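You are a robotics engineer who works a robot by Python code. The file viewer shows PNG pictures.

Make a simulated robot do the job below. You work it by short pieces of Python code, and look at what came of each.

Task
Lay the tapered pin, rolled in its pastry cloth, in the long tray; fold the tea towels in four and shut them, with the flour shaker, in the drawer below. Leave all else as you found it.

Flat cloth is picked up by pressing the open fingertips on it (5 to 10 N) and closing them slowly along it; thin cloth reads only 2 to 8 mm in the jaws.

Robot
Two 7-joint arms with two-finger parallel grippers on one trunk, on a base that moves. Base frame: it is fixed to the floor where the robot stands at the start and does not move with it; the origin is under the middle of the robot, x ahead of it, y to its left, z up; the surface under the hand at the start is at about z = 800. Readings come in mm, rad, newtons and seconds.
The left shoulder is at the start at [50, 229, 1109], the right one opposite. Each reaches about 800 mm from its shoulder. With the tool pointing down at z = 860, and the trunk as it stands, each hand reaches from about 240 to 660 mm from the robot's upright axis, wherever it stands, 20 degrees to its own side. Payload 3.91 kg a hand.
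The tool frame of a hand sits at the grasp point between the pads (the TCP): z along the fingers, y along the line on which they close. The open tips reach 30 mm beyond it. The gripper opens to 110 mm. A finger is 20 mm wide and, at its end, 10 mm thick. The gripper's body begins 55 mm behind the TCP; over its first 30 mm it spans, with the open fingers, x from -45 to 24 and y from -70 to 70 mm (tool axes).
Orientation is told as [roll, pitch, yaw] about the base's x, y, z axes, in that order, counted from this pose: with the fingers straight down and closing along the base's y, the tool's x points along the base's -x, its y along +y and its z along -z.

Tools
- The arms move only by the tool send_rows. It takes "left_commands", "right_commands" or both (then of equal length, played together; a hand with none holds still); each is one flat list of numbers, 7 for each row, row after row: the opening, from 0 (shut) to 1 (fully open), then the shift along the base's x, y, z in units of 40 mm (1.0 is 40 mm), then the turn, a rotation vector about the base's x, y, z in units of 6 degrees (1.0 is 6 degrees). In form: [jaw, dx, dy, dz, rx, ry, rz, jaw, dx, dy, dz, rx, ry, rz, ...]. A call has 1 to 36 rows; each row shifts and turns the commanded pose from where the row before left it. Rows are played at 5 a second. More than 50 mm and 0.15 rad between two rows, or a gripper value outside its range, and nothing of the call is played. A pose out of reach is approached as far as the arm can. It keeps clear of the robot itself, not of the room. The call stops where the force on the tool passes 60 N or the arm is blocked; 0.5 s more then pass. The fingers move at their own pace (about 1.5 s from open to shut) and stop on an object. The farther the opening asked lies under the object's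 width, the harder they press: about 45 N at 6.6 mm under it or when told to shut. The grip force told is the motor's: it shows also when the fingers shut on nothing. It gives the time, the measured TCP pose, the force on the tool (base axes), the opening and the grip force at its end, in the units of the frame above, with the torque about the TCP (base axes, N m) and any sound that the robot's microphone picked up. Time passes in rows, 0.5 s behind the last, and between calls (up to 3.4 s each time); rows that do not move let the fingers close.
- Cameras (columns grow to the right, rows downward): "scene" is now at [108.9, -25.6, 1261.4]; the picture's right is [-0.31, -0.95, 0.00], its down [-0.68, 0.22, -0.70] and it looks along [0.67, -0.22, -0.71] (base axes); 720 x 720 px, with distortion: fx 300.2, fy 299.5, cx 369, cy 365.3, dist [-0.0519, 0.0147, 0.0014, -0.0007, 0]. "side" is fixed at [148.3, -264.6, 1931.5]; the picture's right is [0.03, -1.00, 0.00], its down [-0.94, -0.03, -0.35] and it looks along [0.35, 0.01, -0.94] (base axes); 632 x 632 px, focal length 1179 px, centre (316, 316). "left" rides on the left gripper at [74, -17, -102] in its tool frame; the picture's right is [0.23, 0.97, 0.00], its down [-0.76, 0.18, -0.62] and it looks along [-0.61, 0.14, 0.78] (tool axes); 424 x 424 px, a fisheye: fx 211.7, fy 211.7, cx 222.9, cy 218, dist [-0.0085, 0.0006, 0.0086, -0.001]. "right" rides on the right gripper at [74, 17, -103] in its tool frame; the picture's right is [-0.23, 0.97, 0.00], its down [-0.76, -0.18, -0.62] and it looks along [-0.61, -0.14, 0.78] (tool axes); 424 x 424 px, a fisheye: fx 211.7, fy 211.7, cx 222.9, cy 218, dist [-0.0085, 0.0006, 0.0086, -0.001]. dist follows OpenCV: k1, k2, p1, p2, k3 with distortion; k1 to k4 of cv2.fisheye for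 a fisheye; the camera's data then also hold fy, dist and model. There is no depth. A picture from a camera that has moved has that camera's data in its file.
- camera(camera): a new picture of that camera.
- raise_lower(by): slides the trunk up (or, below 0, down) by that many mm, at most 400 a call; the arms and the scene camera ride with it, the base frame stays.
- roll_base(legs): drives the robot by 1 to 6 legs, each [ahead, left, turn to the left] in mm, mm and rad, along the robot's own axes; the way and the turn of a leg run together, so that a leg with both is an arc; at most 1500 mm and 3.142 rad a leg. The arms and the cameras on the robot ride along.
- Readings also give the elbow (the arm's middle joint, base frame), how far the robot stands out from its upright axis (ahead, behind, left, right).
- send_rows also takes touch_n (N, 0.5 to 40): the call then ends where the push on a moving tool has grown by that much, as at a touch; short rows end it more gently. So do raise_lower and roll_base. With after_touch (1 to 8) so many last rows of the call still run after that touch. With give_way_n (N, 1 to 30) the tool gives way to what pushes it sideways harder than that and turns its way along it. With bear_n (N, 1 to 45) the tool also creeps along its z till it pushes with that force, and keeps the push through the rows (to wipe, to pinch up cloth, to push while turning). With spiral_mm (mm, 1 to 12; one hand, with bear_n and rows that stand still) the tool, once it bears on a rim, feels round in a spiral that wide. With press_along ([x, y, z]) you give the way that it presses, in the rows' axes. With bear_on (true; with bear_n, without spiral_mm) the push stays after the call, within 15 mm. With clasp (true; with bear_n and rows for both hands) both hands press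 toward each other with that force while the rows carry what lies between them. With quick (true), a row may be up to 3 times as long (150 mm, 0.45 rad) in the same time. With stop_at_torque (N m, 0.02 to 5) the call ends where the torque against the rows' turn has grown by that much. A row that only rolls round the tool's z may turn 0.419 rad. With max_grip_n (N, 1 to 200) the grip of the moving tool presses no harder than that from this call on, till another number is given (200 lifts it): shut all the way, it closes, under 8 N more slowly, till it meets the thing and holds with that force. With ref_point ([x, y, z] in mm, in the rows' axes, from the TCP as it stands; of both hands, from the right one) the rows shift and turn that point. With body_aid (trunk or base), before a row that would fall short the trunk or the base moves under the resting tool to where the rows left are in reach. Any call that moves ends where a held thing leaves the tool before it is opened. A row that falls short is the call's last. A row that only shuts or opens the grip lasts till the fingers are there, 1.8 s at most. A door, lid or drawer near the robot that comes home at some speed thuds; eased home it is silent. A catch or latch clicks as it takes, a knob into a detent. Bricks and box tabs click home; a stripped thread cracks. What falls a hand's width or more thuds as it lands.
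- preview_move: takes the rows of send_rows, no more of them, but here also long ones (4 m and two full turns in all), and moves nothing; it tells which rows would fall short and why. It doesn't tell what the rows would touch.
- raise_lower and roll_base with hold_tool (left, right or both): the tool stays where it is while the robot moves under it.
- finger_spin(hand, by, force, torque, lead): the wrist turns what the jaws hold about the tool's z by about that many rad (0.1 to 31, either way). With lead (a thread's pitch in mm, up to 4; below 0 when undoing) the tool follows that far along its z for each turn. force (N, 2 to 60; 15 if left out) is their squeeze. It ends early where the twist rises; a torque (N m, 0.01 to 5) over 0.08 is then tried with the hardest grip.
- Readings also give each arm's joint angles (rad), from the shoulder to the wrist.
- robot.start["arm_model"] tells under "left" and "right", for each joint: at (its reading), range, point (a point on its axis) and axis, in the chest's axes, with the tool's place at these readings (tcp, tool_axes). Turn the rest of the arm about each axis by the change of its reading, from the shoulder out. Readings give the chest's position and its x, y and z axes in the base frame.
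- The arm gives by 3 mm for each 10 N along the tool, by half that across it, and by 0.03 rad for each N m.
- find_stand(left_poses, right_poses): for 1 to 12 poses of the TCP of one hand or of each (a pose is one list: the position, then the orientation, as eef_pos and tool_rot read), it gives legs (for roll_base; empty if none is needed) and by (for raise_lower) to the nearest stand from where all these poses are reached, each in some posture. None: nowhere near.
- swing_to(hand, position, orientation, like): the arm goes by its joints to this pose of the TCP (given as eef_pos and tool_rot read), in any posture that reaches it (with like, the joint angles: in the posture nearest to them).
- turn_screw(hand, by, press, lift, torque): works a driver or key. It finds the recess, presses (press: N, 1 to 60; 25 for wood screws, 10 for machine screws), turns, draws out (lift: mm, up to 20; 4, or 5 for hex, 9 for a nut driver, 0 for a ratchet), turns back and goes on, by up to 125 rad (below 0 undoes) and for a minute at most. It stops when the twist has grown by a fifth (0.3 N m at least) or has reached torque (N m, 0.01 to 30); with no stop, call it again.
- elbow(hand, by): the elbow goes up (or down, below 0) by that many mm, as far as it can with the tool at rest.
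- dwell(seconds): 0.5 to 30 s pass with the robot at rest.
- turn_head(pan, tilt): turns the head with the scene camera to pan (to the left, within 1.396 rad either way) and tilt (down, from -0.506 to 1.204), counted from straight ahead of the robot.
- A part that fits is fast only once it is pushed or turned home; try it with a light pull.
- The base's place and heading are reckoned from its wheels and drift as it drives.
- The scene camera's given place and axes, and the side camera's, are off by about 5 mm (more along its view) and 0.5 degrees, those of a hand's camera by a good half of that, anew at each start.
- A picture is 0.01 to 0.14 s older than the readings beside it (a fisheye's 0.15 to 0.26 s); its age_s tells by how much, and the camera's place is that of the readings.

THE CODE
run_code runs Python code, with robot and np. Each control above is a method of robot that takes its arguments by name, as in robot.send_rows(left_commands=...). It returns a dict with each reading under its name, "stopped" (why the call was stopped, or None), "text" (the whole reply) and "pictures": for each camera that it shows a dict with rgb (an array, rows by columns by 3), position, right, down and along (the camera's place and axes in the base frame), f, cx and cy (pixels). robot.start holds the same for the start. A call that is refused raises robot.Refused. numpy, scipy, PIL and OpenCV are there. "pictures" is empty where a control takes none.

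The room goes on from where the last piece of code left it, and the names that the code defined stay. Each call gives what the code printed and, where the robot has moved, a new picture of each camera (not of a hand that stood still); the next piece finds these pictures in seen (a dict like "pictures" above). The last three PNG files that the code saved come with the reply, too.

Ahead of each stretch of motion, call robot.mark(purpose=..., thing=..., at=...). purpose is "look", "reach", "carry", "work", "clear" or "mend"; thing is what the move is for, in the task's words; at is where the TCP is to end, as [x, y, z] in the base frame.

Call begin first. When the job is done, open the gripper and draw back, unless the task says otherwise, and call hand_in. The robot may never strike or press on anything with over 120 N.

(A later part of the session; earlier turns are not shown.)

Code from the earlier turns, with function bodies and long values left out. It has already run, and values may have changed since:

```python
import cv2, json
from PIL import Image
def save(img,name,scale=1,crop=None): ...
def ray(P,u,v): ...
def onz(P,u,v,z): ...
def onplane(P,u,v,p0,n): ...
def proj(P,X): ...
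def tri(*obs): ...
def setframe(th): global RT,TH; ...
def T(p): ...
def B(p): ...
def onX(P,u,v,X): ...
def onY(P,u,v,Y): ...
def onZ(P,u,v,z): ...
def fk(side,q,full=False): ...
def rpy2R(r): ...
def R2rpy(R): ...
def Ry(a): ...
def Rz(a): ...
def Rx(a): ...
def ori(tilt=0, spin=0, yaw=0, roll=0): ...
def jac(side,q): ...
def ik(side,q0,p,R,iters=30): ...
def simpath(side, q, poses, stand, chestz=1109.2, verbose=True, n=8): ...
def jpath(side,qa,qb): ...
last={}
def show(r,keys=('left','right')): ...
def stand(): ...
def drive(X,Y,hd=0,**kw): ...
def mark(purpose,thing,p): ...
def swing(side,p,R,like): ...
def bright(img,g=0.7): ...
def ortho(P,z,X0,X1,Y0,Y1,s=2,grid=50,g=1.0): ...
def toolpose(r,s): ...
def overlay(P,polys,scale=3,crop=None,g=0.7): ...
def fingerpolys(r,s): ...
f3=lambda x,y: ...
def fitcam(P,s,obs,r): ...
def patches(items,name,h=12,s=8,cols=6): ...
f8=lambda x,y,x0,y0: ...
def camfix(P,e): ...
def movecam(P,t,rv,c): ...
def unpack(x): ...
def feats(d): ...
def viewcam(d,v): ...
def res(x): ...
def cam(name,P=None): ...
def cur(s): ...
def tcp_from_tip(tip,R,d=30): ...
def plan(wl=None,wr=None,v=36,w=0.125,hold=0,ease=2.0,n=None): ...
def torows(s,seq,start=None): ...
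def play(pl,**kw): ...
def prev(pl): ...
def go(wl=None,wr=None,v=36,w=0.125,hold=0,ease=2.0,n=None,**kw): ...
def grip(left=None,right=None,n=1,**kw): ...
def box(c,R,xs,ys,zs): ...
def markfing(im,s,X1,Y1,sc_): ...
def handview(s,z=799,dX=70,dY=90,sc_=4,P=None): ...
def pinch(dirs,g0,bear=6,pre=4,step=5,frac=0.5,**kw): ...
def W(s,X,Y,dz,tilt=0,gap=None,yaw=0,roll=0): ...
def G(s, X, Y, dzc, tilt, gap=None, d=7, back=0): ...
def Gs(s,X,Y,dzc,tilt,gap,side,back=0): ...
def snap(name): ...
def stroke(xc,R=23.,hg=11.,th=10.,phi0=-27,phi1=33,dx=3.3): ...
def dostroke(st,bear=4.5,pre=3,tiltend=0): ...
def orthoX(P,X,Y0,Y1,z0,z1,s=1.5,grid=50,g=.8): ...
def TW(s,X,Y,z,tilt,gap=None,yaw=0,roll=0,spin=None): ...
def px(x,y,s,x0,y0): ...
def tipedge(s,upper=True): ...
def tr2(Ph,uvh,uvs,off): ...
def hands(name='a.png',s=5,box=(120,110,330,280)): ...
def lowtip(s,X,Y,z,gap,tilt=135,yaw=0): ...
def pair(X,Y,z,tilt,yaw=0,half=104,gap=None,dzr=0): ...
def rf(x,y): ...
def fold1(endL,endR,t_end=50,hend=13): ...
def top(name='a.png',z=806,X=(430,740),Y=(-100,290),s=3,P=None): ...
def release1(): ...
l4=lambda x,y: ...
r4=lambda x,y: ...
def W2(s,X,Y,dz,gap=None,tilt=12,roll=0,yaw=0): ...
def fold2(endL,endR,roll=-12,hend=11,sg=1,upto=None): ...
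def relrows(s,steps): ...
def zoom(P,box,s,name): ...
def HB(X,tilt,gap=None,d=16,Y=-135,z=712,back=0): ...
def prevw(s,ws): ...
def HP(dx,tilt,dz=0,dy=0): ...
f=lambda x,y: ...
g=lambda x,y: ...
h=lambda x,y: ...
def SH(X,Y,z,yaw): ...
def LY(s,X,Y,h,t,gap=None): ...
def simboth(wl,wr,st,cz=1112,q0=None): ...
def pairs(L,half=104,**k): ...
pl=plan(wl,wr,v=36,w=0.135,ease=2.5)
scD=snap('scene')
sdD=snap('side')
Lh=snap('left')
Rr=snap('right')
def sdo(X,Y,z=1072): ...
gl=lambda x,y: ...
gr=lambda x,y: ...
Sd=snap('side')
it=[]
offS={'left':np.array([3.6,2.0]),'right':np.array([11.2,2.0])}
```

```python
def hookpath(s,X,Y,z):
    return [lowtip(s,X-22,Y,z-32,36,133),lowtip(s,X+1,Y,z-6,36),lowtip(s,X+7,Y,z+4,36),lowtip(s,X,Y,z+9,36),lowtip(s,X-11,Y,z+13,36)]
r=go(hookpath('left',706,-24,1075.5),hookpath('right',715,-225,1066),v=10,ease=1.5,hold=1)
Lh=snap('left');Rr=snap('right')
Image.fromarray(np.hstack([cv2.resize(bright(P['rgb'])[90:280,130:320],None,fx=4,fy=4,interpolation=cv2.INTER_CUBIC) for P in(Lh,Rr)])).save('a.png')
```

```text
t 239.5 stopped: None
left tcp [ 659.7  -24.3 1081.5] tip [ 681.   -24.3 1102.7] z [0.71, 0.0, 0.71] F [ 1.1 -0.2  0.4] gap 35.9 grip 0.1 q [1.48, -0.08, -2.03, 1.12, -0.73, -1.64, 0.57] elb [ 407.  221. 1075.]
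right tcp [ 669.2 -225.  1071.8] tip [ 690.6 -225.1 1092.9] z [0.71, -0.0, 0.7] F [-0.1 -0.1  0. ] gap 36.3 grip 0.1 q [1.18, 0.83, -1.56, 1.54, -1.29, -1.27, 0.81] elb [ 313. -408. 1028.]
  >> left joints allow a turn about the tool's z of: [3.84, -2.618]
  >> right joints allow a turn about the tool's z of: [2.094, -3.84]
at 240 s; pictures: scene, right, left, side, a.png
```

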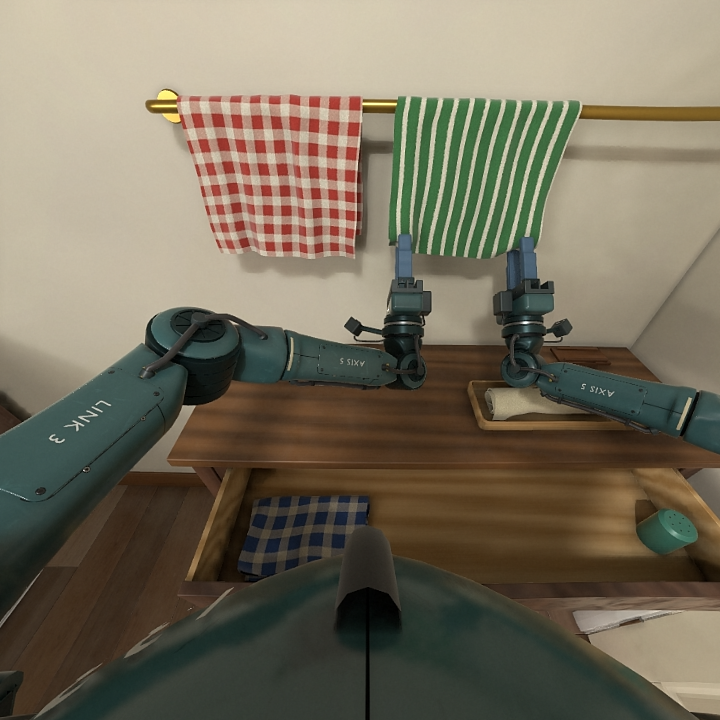

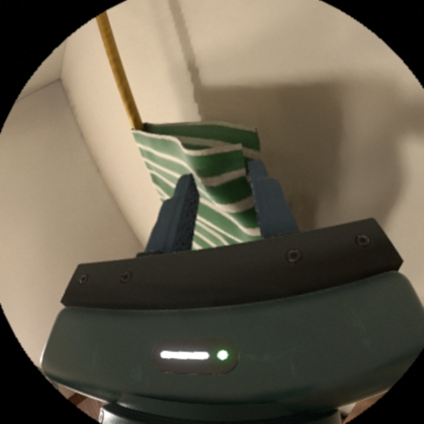

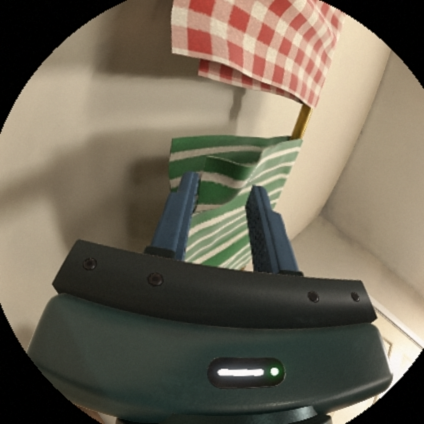

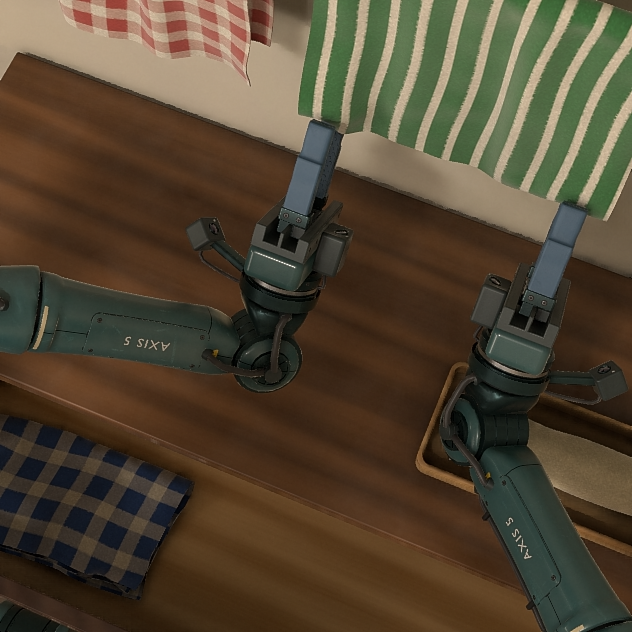

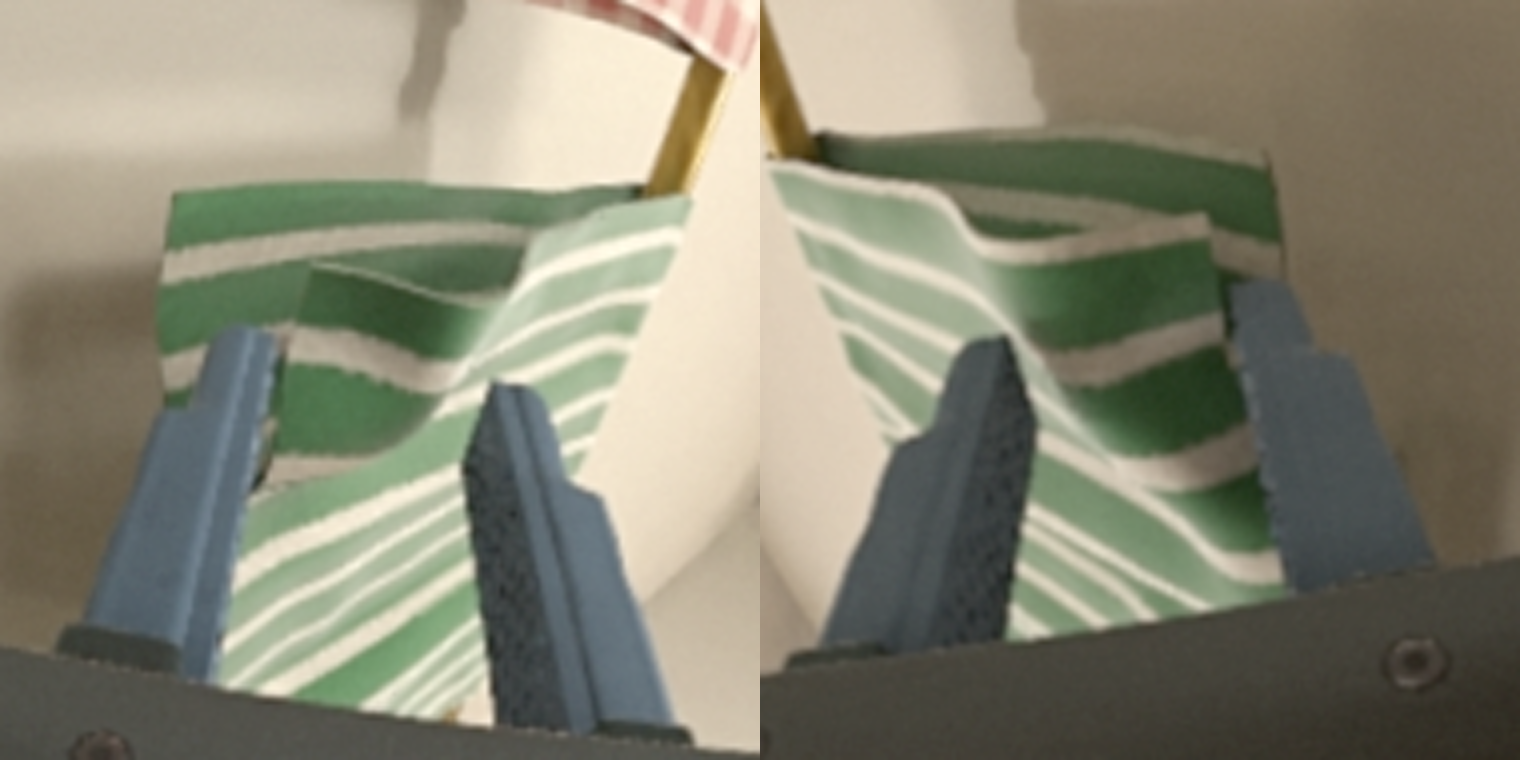

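```python
def toolpt(s,P,uv,y):
    p,R=toolpose(last,s); o,d=ray(P,*uv); o=R.T@(o-p); d=R.T@d; t=(y-o[1])/d[1]; return (o+t*d).round(1)
def toolptx(s,P,uv,x):
    p,R=toolpose(last,s); o,d=ray(P,*uv); o=R.T@(o-p); d=R.T@d; t=(x-o[0])/d[0]; return (o+t*d).round(1)
a=lambda x,y:px(x,y,4,130,90)
print('L corner at x=23',toolptx('left',Lh,a(310,265),23),'s1 at x=9',toolptx('left',Lh,a(287,345),9),'s2 at -13',toolptx('left',Lh,a(268,465),-13),'tip',toolptx('left',Lh,a(268,335),10))
print('R corner at x=24',toolptx('right',Rr,a(1205-760,220),24),'s2 at x=3',toolptx('right',Rr,a(1222-760,325),3),'tip',toolptx('right',Rr,a(1232-760,288),10))
Sd=snap('side'); zoom(Sd,(280,80,380,170),10,'a.png'); zoom(Sd,(530,160,630,250),10,'b.png')
```

```text
L corner at x=23 [ 23.  -15.4  32.7] s1 at x=9 [  9.  -16.3  29.8] s2 at -13 [-13.  -15.4  25.2] tip [ 10.  -19.8  30.1]
R corner at x=24 [24.  17.8 24. ] s2 at x=3 [ 3.  17.1 28.8] tip [10.  19.9 27.6]
at 240 s; pictures: a.png, b.png
```

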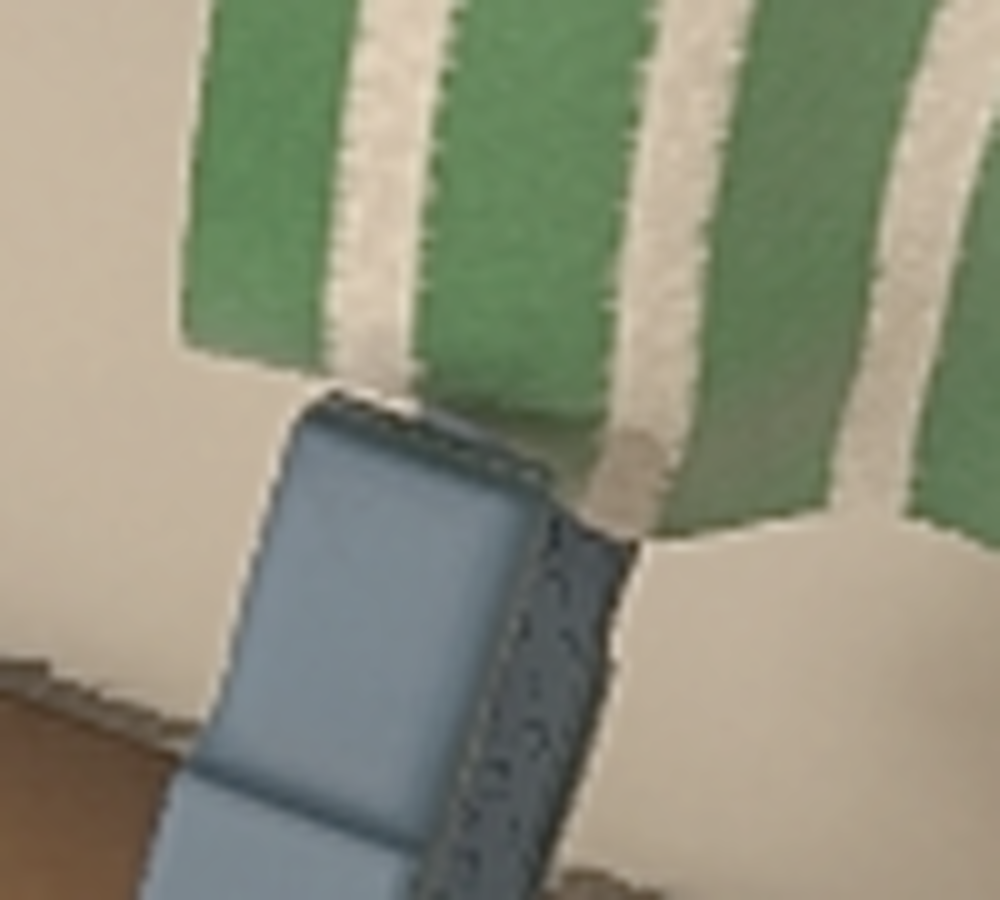

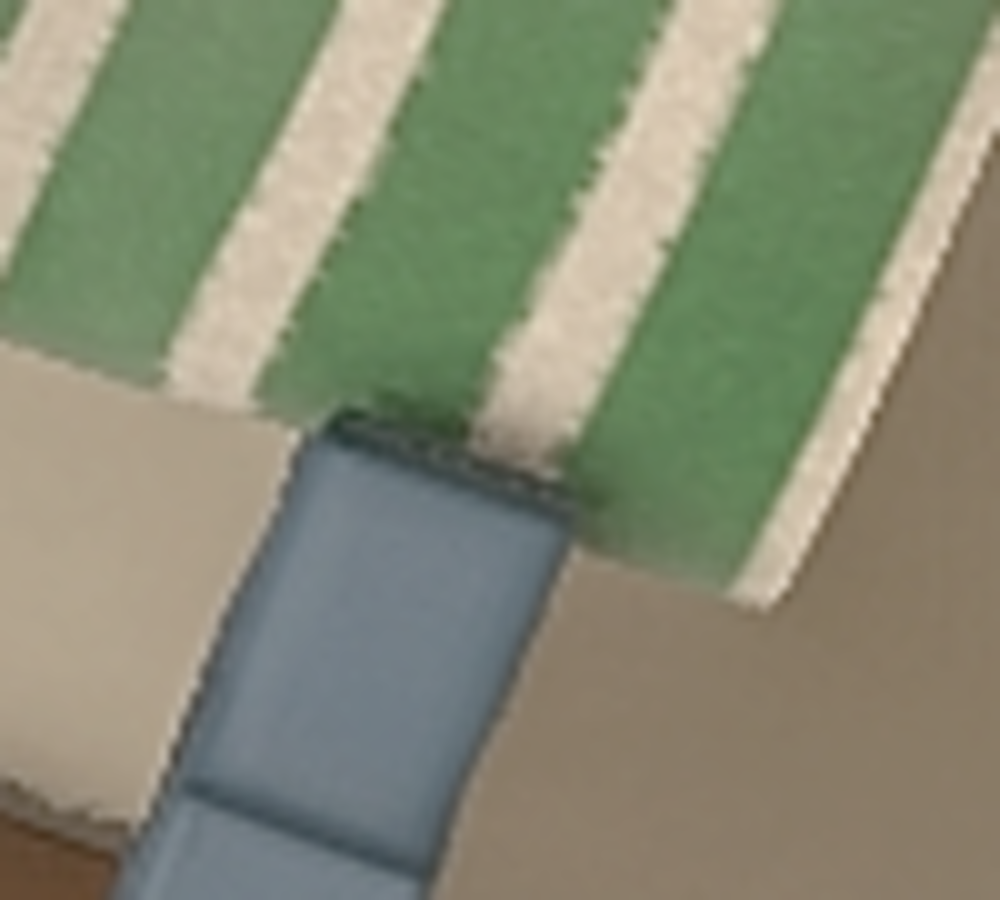

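```python
for X in(715,720,725,730,735): print(X,'L back corner',onX(Lh,*a(175,192),X).round(),'s1',onX(Lh,*a(163,268),X).round(),'s2',onX(Lh,*a(163,372),X).round(),'| R back corner',onX(Rr,*a(1268-760,152),X).round(),'s2',onX(Rr,*a(1283-760,262),X).round())
print('earlier L corner 715:(3,1078) 720:(1,1082) 725:(0,1086) 730:(-1,1091); s1 720:(-14,1081) 725:(-16,1085) 730:(-18,1089); s2 720:(-34,1084) 725:(-36,1088); R 720:(-253,1083) 725:(-252,1087) 730:(-251,1091)')
```

```text
715 L back corner [ 715.    5. 1080.] s1 [ 715.   -9. 1080.] s2 [ 715.  -31. 1082.] | R back corner [ 715. -255. 1074.] s2 [ 715. -235. 1075.]
720 L back corner [ 720.    3. 1084.] s1 [ 720.  -12. 1083.] s2 [ 720.  -35. 1086.] | R back corner [ 720. -253. 1078.] s2 [ 720. -232. 1079.]
725 L back corner [ 725.    1. 1087.] s1 [ 725.  -14. 1087.] s2 [ 725.  -38. 1090.] | R back corner [ 725. -252. 1083.] s2 [ 725. -229. 1083.]
730 L back corner [ 730.   -1. 1091.] s1 [ 730.  -17. 1090.] s2 [ 730.  -42. 1093.] | R back corner [ 730. -250. 1087.] s2 [ 730. -227. 1087.]
735 L back corner [ 735.   -3. 1094.] s1 [ 735.  -20. 1094.] s2 [ 735.  -46. 1097.] | R back corner [ 735. -248. 1091.] s2 [ 735. -224. 1092.]
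earlier L corner 715:(3,1078) 720:(1,1082) 725:(0,1086) 730:(-1,1091); s1 720:(-14,1081) 725:(-16,1085) 730:(-18,1089); s2 720:(-34,1084) 725:(-36,1088); R 720:(-253,1083) 725:(-252,1087) 730:(-251,1091)
at 240 s; pictures: none, as the robot has not moved
```

```python
mark('mend','green tea towel, front hem deeper in the jaws',[680,-125,1078])
def hook2(s,X,Y,z): return [lowtip(s,X+17,Y,z-7,40),lowtip(s,X+16,Y,z+4,40),lowtip(s,X+11,Y,z+11,40),lowtip(s,X+5,Y,z+13,40)]
wl=[lowtip('left',700,-24,1076,40),lowtip('left',708,-24,1066,40)]+hook2('left',705,-24,1075.5)
wr=[lowtip('right',709,-225,1067,40),lowtip('right',717,-225,1057,40)]+hook2('right',714,-225,1066)
r=go(wl,wr,v=7,ease=1.2,hold=1)
Lh=snap('left');Rr=snap('right')
Image.fromarray(np.hstack([cv2.resize(bright(P['rgb'])[90:280,130:320],None,fx=4,fy=4,interpolation=cv2.INTER_CUBIC) for P in(Lh,Rr)])).save('a.png')
Sd=snap('side'); zoom(Sd,(280,70,380,160),8,'b.png'); zoom(Sd,(530,150,630,240),8,'c.png')
```

```text
t 242.7 stopped: None
left tcp [ 674.3  -23.9 1082. ] tip [ 695.5  -23.9 1103.2] z [0.71, 0.0, 0.71] F [ 1.  -0.1  0.4] gap 40.0 grip 0.0 q [1.45, -0.1, -2.01, 1.04, -0.75, -1.59, 0.6] elb [ 406.  215. 1070.]
right tcp [ 682.8 -224.7 1072.2] tip [ 703.9 -224.7 1093.5] z [0.71, -0.0, 0.71] F [-0.4  0.  -0.4] gap 40.3 grip 0.0 q [1.19, 0.79, -1.57, 1.47, -1.3, -1.26, 0.84] elb [ 322. -399. 1029.]
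  >> left joints allow a turn about the tool's z of: [3.84, -2.443]
  >> right joints allow a turn about the tool's z of: [2.094, -3.84]
at 243 s; pictures: scene, right, left, side, a.png, b.png, c.png
```

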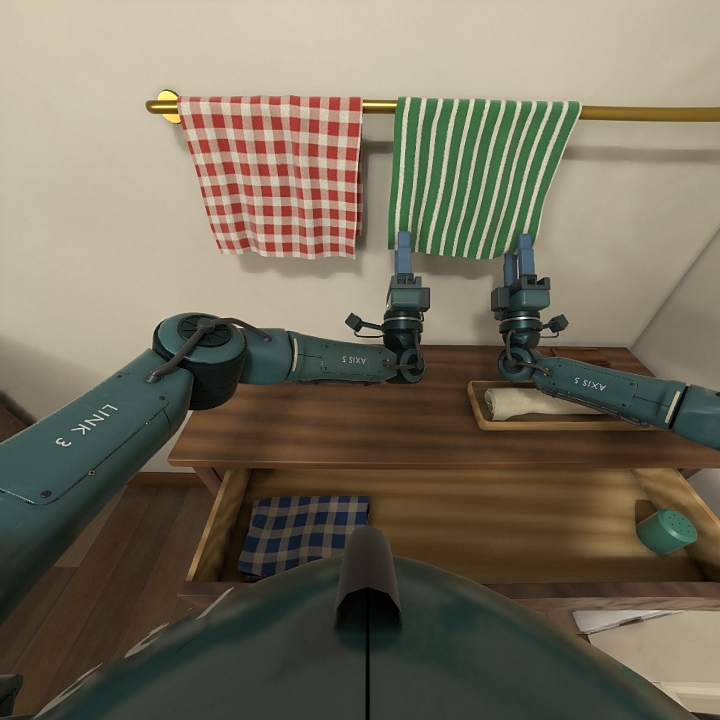

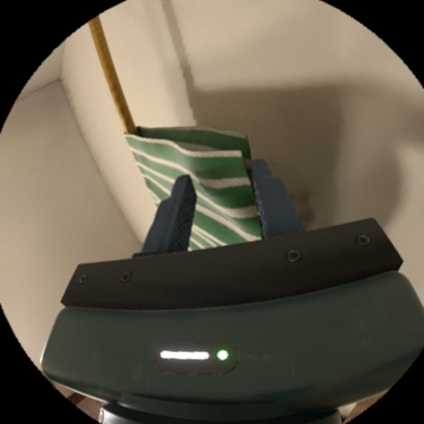

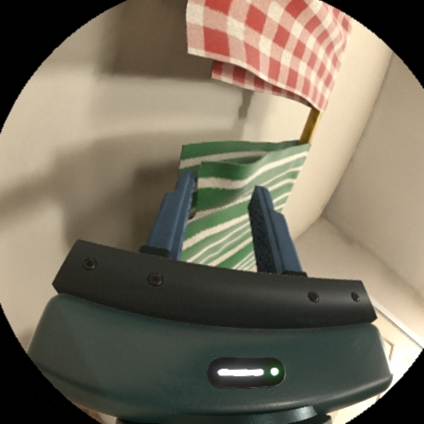

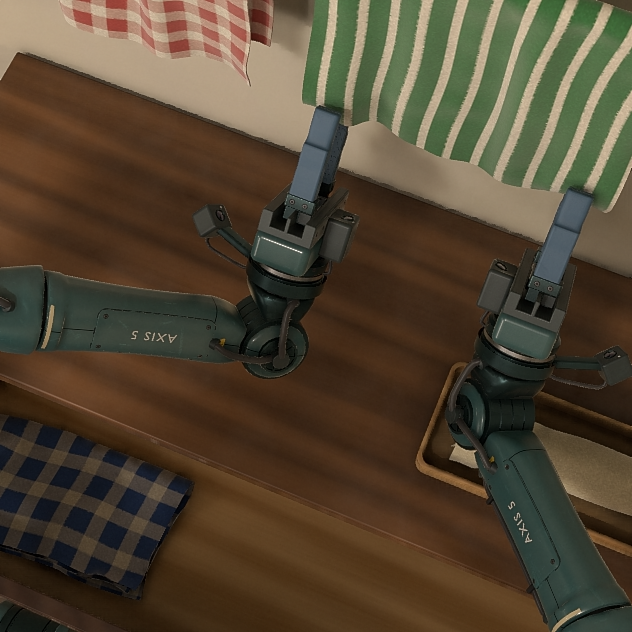

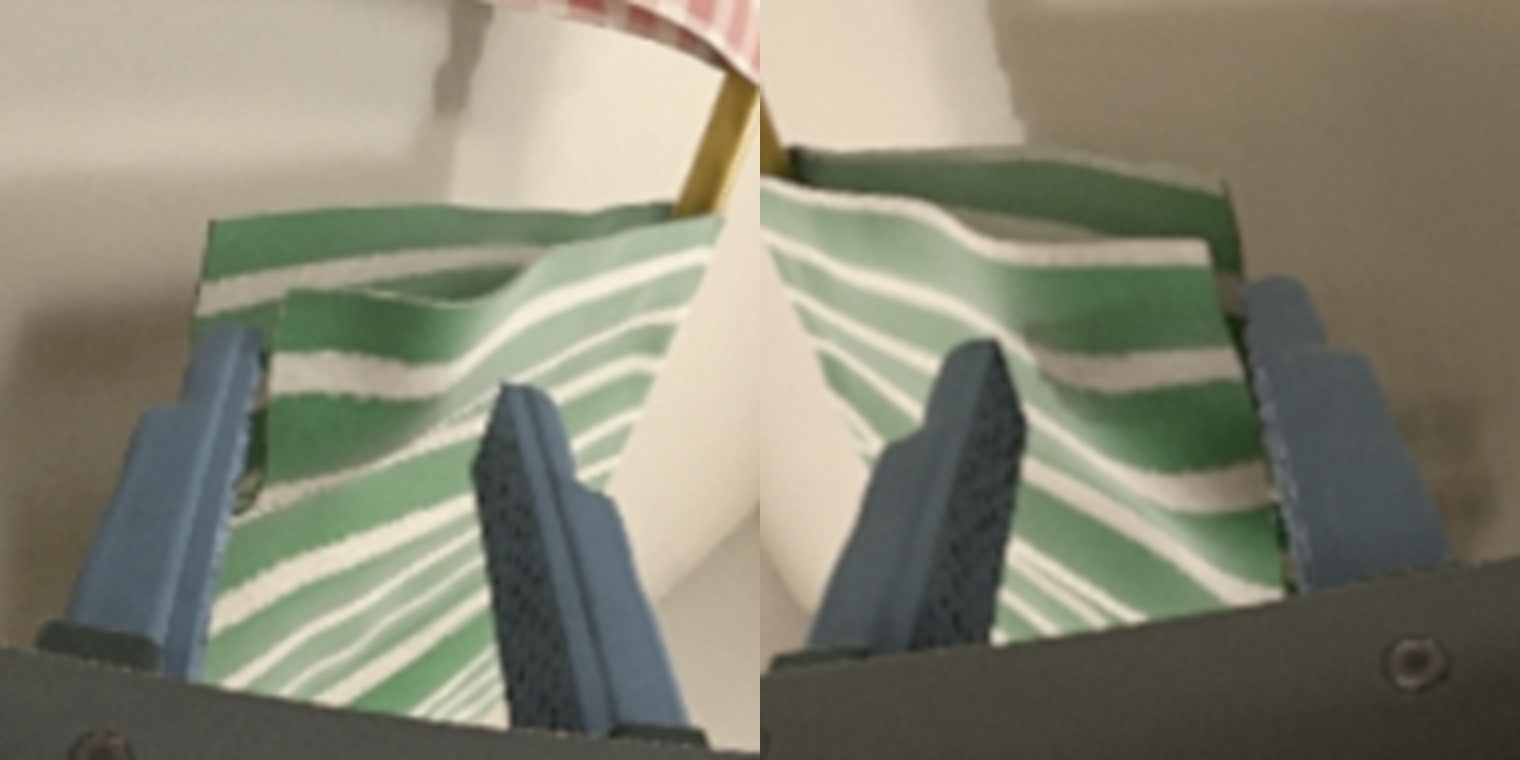

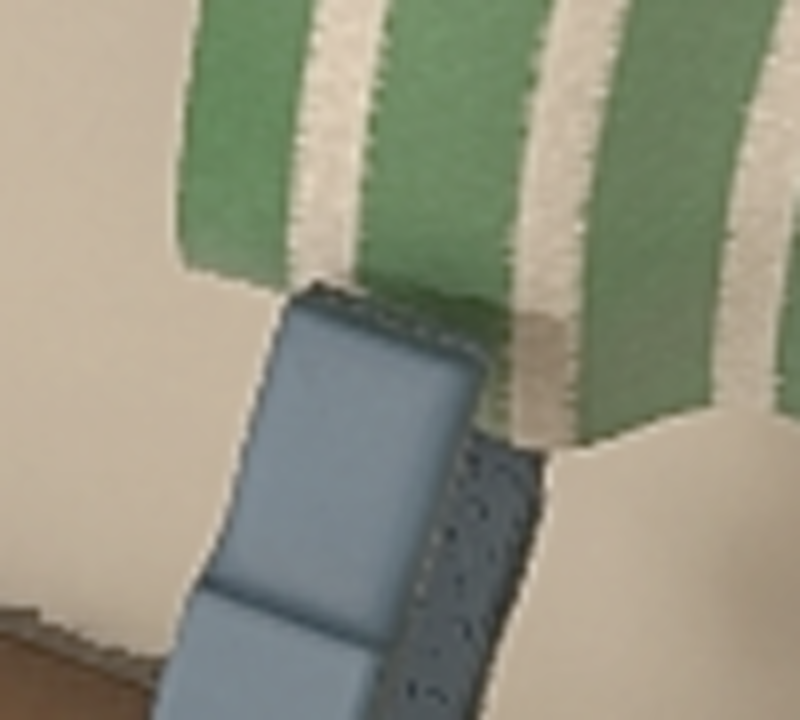

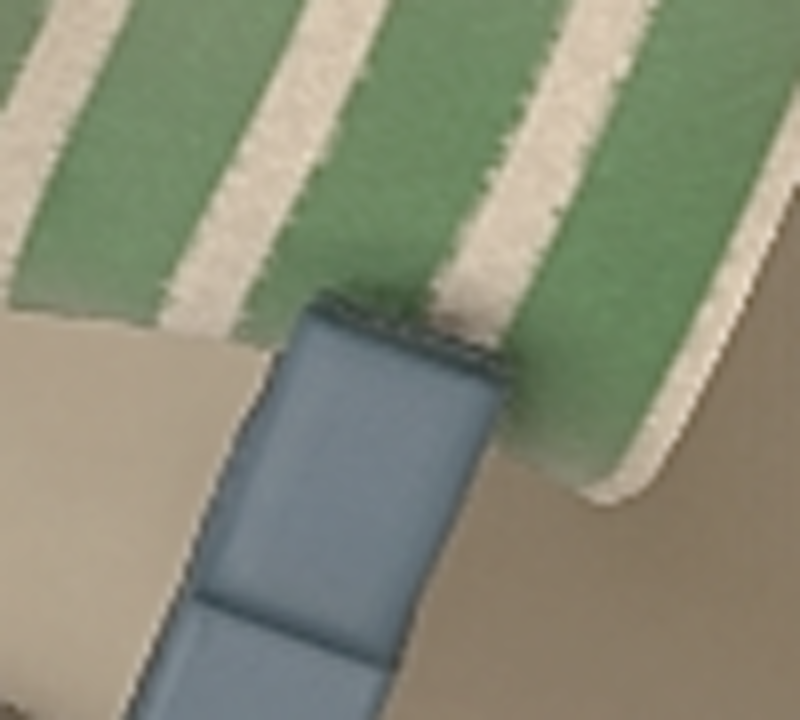

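```python
print('L corner at x=23',toolptx('left',Lh,a(288,292),23),'s1 at x=9',toolptx('left',Lh,a(272,375),9),'s2 at -13',toolptx('left',Lh,a(258,500),-13),'tip',toolptx('left',Lh,a(258,333),10))
print('R corner at x=24',toolptx('right',Rr,a(1205-760,245),24),'s2 at x=3',toolptx('right',Rr,a(1240-760,362),3),'s3 -20',toolptx('right',Rr,a(1272-760,485),-20),'tip',toolptx('right',Rr,a(1247-760,285),10))
Sc=snap('scene'); zoom(Sc,(375,215,435,275),12,'a.png'); zoom(Sc,(490,215,550,275),12,'b.png')
for nm,P,uv,sd,s in(('L corner',Lh,a(288,292),px(185,265,8,280,70),'left'),('L s2',Lh,a(258,500),px(545,447,8,280,70),'left'),('R corner',Rr,a(1205-760,245),px(600,503,8,530,150),'right'),('R s3',Rr,a(1272-760,485),px(195,332,8,530,150),'right')):
    X,e=tri((P,*uv),(Sd,*(np.array(sd)-offS[s]))); p,R=toolpose(last,s); print(nm,T(X).round(1),e,'tool',(R.T@(X-p)).round(1))
```

```text
L corner at x=23 [ 23.  -17.8  18.9] s1 at x=9 [  9.  -17.6  17.7] s2 at -13 [-13.  -16.   13.8] tip [ 10.  -21.4  29.1]
R corner at x=24 [24.  16.8 14.9] s2 at x=3 [ 3.  18.6 16.1] s3 -20 [-20.   20.3  13.1] tip [10.  22.4 29.2]
L corner [ 696.9    3.9 1079.8] [2.5, 2.5] tool [ 27.7 -17.6  14.5]
L s2 [ 693.3  -35.3 1078.4] [0.6, 0.6] tool [-11.5 -16.   10.9]
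R corner [ 700.9 -250.9 1066.6] [0.1, 0.1] tool [26.2 16.8  8.9]
R s3 [ 704.4 -206.7 1065.4] [0.0, 0.0] tool [-18.   20.2  10.5]
at 243 s; pictures: a.png, b.png
```

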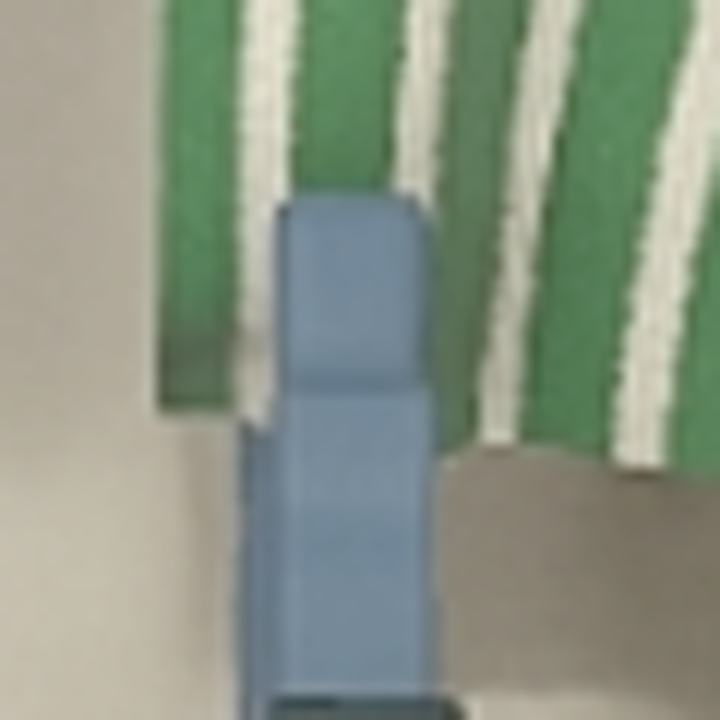

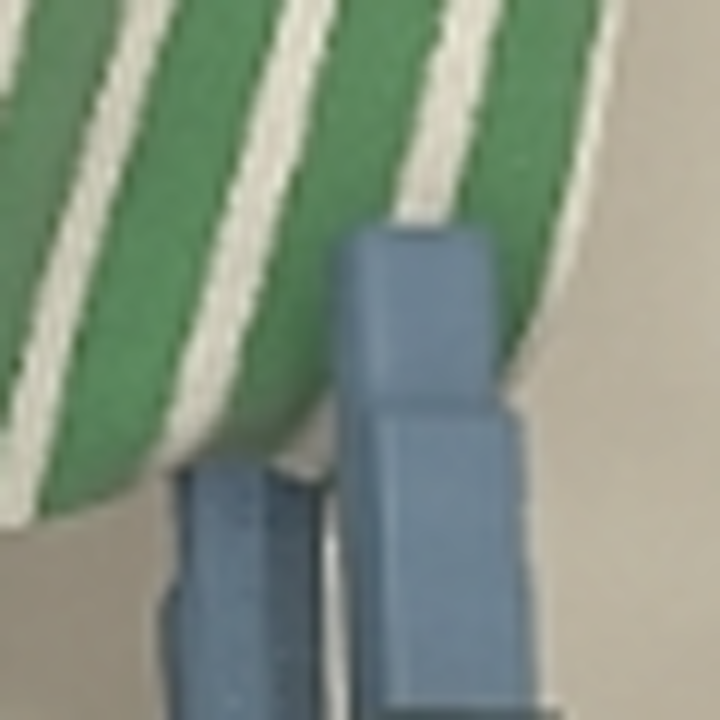

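```python
u=np.array([-.707,0,.707]); bk=np.array([-1,0,-.3])
st=[(32,-3*u+2*bk),(23,-4*u+2*bk),(14,-4*u+2*bk),(0,-4*u),(0,(0,0,0)),(0,(0,0,0))]
r=show(robot.send_rows(left_commands=relrows('left',st),right_commands=relrows('right',st),max_grip_n=25))
Lh=snap('left');Rr=snap('right')
Image.fromarray(np.hstack([cv2.resize(bright(P['rgb'])[90:280,130:320],None,fx=4,fy=4,interpolation=cv2.INTER_CUBIC) for P in(Lh,Rr)])).save('a.png')
```

```text
t 244.6 stopped: None
left tcp [ 679.1  -23.4 1069.1] tip [ 700.1  -23.4 1090.5] z [0.7, -0.0, 0.71] F [ 0.9 -0.1  0.3] gap 1.9 grip 19.4 q [1.42, -0.12, -2.02, 0.97, -0.77, -1.58, 0.64] elb [ 402.  210. 1060.]
right tcp [ 687.  -224.2 1059.5] tip [ 708.2 -224.2 1080.8] z [0.7, -0.0, 0.71] F [-0.3 -0.2 -0.1] gap 4.4 grip 0.1 q [1.18, 0.76, -1.58, 1.42, -1.32, -1.28, 0.87] elb [ 324. -393. 1022.]
  >> left joints allow a turn about the tool's z of: [3.84, -2.443]
  >> right joints allow a turn about the tool's z of: [2.094, -4.014]
at 245 s; pictures: scene, right, left, side, a.png
```

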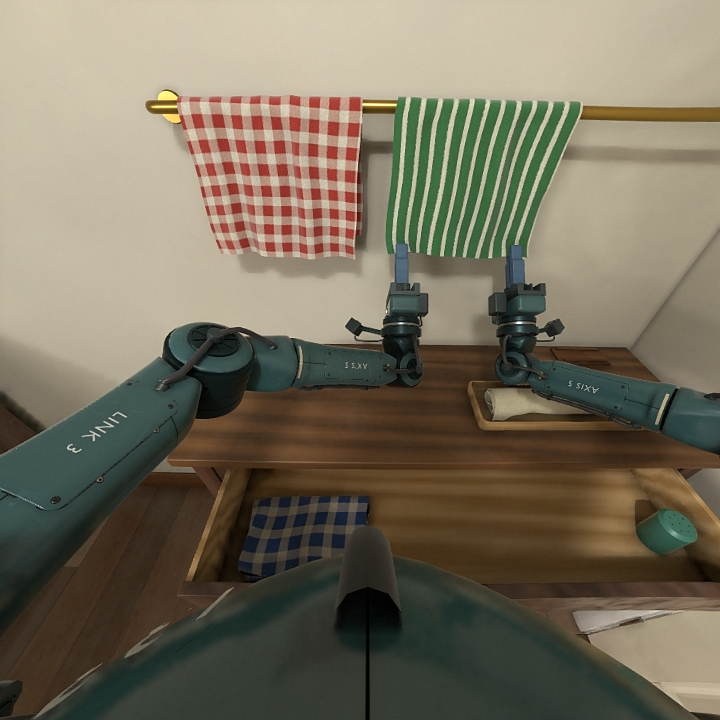

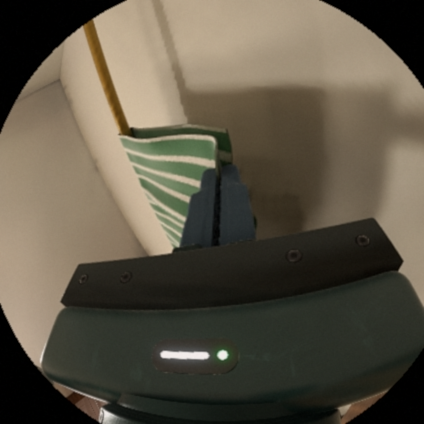

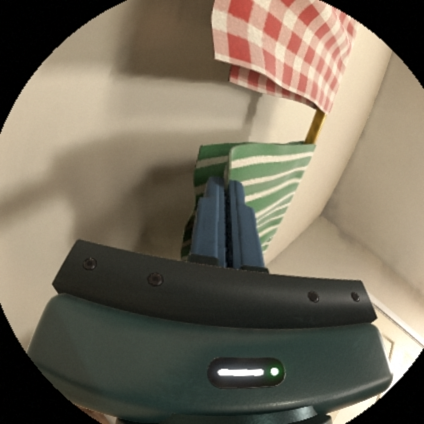

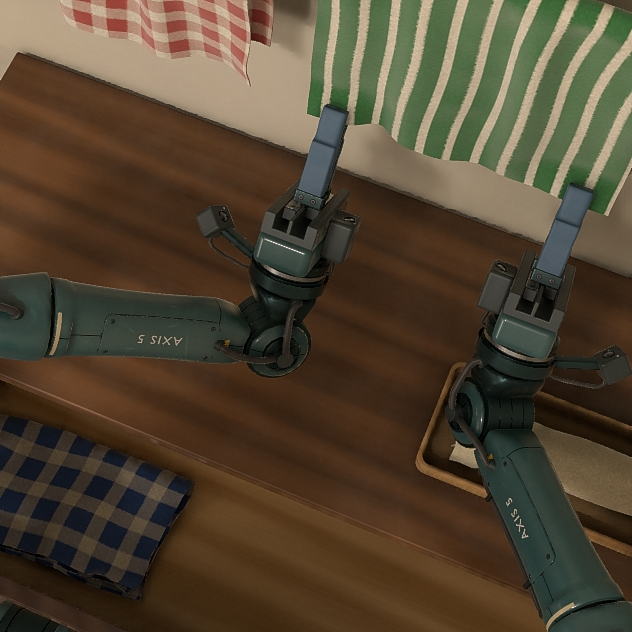

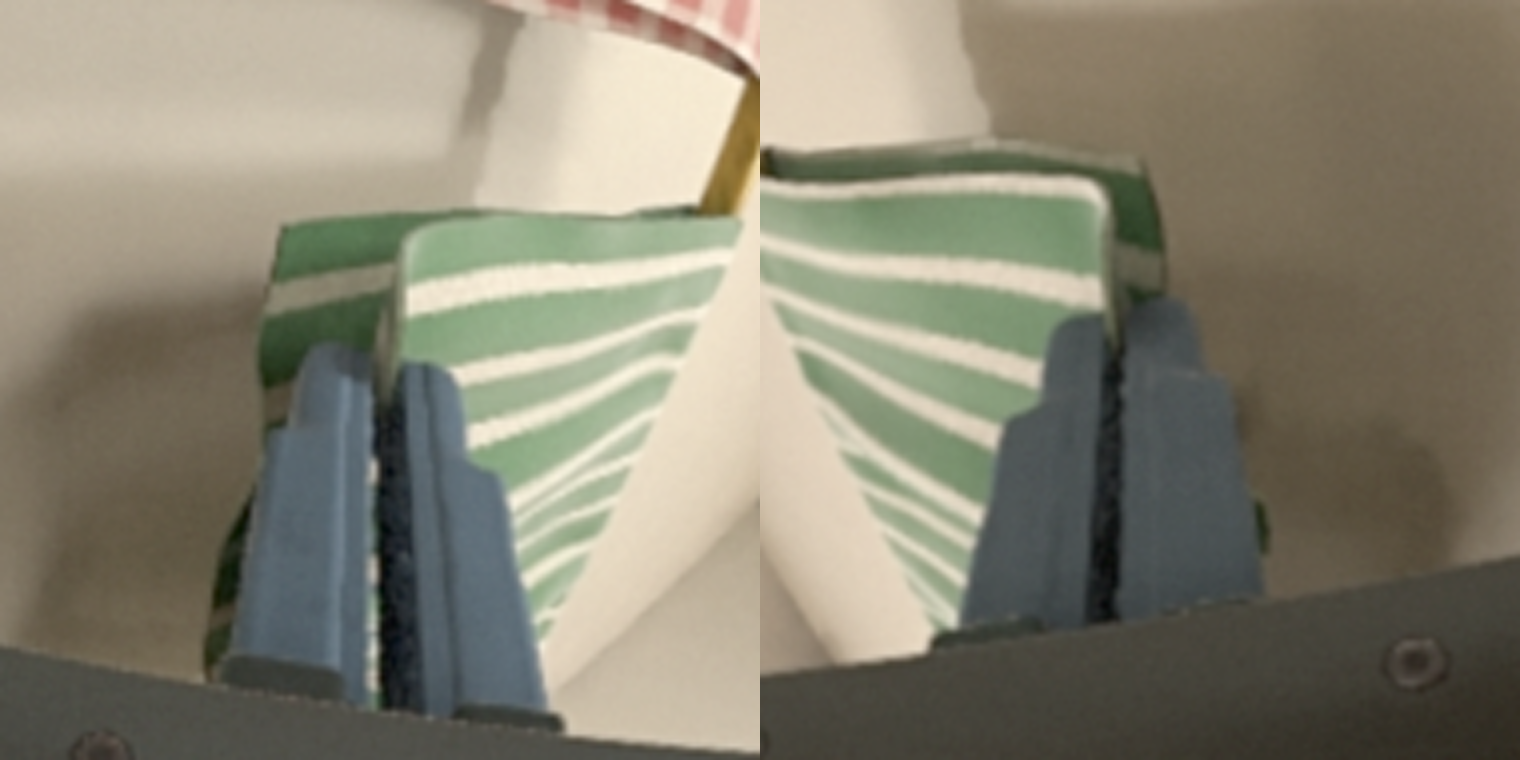

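```python
print(last['left_finger_gap'],last['right_finger_gap'],last['right_finger_force'])
assert last['right_finger_gap']<2.4
mark('carry','green tea towel off the rail',[575,-120,1600])
a1=pair(680,-124,1130,135,half=102,dzr=-8)
wl,wr=pairs([(635,-124,1240,134),(605,-123,1420,130),(592,-120,1615,126)],half=104,dzr=-4)
pl=plan([a1[0]]+wl,[a1[1]]+wr,v=30,ease=3); prev(pl)
r=play(pl)
r=show(robot.turn_head(pan=0,tilt=0.72)) if False else r
```

```text
1.9 4.4 0.1
Traceback (most recent call last):
  File "code131", line 2, in <module>
    assert last['right_finger_gap']<2.4
           ^^^^^^^^^^^^^^^^^^^^^^^^^^^^
AssertionError
at 245 s; pictures: none, as the robot has not moved
```

```python
r=grip(0,0,n=1,max_grip_n=25)
assert last['right_finger_gap']<2.4 and last['right_finger_force']>10
mark('carry','green tea towel off the rail',[575,-120,1600])
a1=pair(680,-124,1130,135,half=102,dzr=-8)
wl,wr=pairs([(635,-124,1240,134),(605,-123,1420,130),(592,-120,1615,126)],half=104,dzr=-4)
pl=plan([a1[0]]+wl,[a1[1]]+wr,v=30,ease=3); prev(pl)
r=play(pl)
```

```text
t 245.7 stopped: None
left tcp [ 679.   -23.8 1069. ] tip [ 700.1  -23.8 1090.4] z [0.7, -0.0, 0.71] F [ 0.6 -0.2  0.4] gap 1.9 grip 27.0 q [1.42, -0.12, -2.02, 0.97, -0.77, -1.58, 0.64] elb [ 403.  209. 1060.]
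right tcp [ 687.5 -224.9 1059.9] tip [ 708.7 -225.  1081.2] z [0.71, -0.0, 0.71] F [-0.  -0.2 -0.1] gap 1.9 grip 27.2 q [1.18, 0.76, -1.58, 1.42, -1.32, -1.27, 0.87] elb [ 325. -394. 1023.]
  >> left joints allow a turn about the tool's z of: [3.84, -2.443]
  >> right joints allow a turn about the tool's z of: [2.094, -4.014]
preview 22 rows: every row is in reach
t 250.6 stopped: None
left tcp [ 567.8  -15.1 1597.7] tip [ 592.1  -15.1 1615.3] z [0.81, 0.0, 0.59] F [0.7 0.4 0.3] gap 1.9 grip 27.6 q [2.34, -0.07, -1.36, 0.96, 0.14, -1.05, -0.27] elb [ 321.  224. 1331.]
right tcp [ 567.7 -223.5 1593.6] tip [ 591.9 -223.3 1611.4] z [0.81, 0.01, 0.59] F [-0.1  0.1 -0.4] gap 1.9 grip 26.4 q [2.27, 0.76, -1.31, 1.46, 0.36, -0.75, -0.46] elb [ 283. -394. 1271.]
  >> left joints allow a turn about the tool's z of: [3.316, -3.84]
  >> right joints allow a turn about the tool's z of: [5.236, -3.316]
at 251 s; pictures: scene, right, left, side
```

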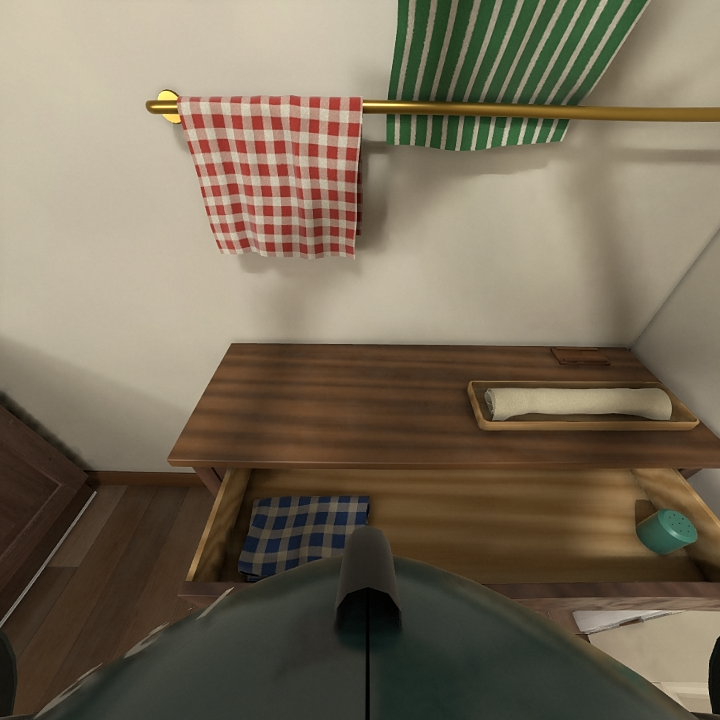

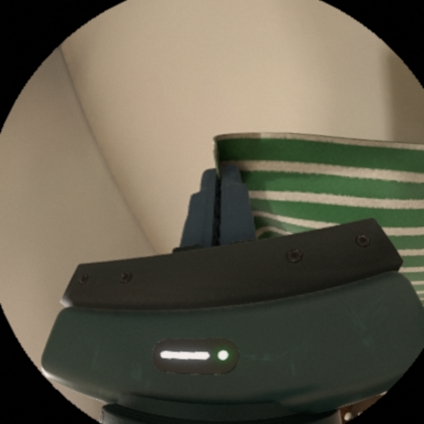

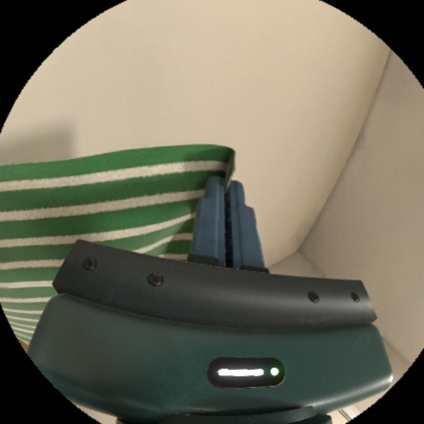

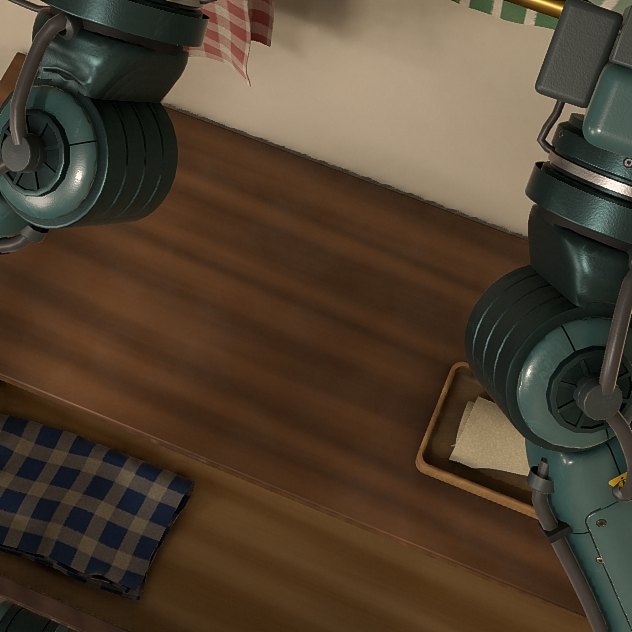

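```python
mark('carry','green tea towel to the table',[442,-22,1286])
wl,wr=pairs([(560,-116,1660,130),(535,-108,1672,130),(548,-85,1590,108),(555,-55,1440,75),(490,-28,1315,48),(460,-22,1262,38)],half=104.5,dzr=-4)
pl=plan(wl,wr,v=28,w=0.1,ease=3); prev(pl)
r=play(pl)
Sc=snap('scene'); Image.fromarray(orthoX(Sc,462,-220,180,780,1300,1.6,20)).save('a.png')
```

```text
preview 23 rows: every row is in reach
t 256.0 stopped: None
left tcp [ 440.8   81.9 1285.2] tip [ 459.3   82.  1261.6] z [0.62, 0.0, -0.79] F [ 0.8 -0.   0.6] gap 1.9 grip 27.4 q [2.39, 0.39, -1.39, 1.71, 1.75, -1.79, -0.22] elb [ 300.  362. 1331.]
right tcp [ 441.2 -127.3 1281.6] tip [ 459.5 -127.5 1257.8] z [0.61, -0.0, -0.79] F [-0.3 -0.   0.3] gap 1.9 grip 27.2 q [2.37, 0.73, -1.36, 1.87, 1.76, -1.83, -0.4] elb [ 272. -387. 1291.]
  >> left joints allow a turn about the tool's z of: [2.793, -3.316]
  >> right joints allow a turn about the tool's z of: [3.491, -2.618]
at 256 s; pictures: scene, right, left, side, a.png
```

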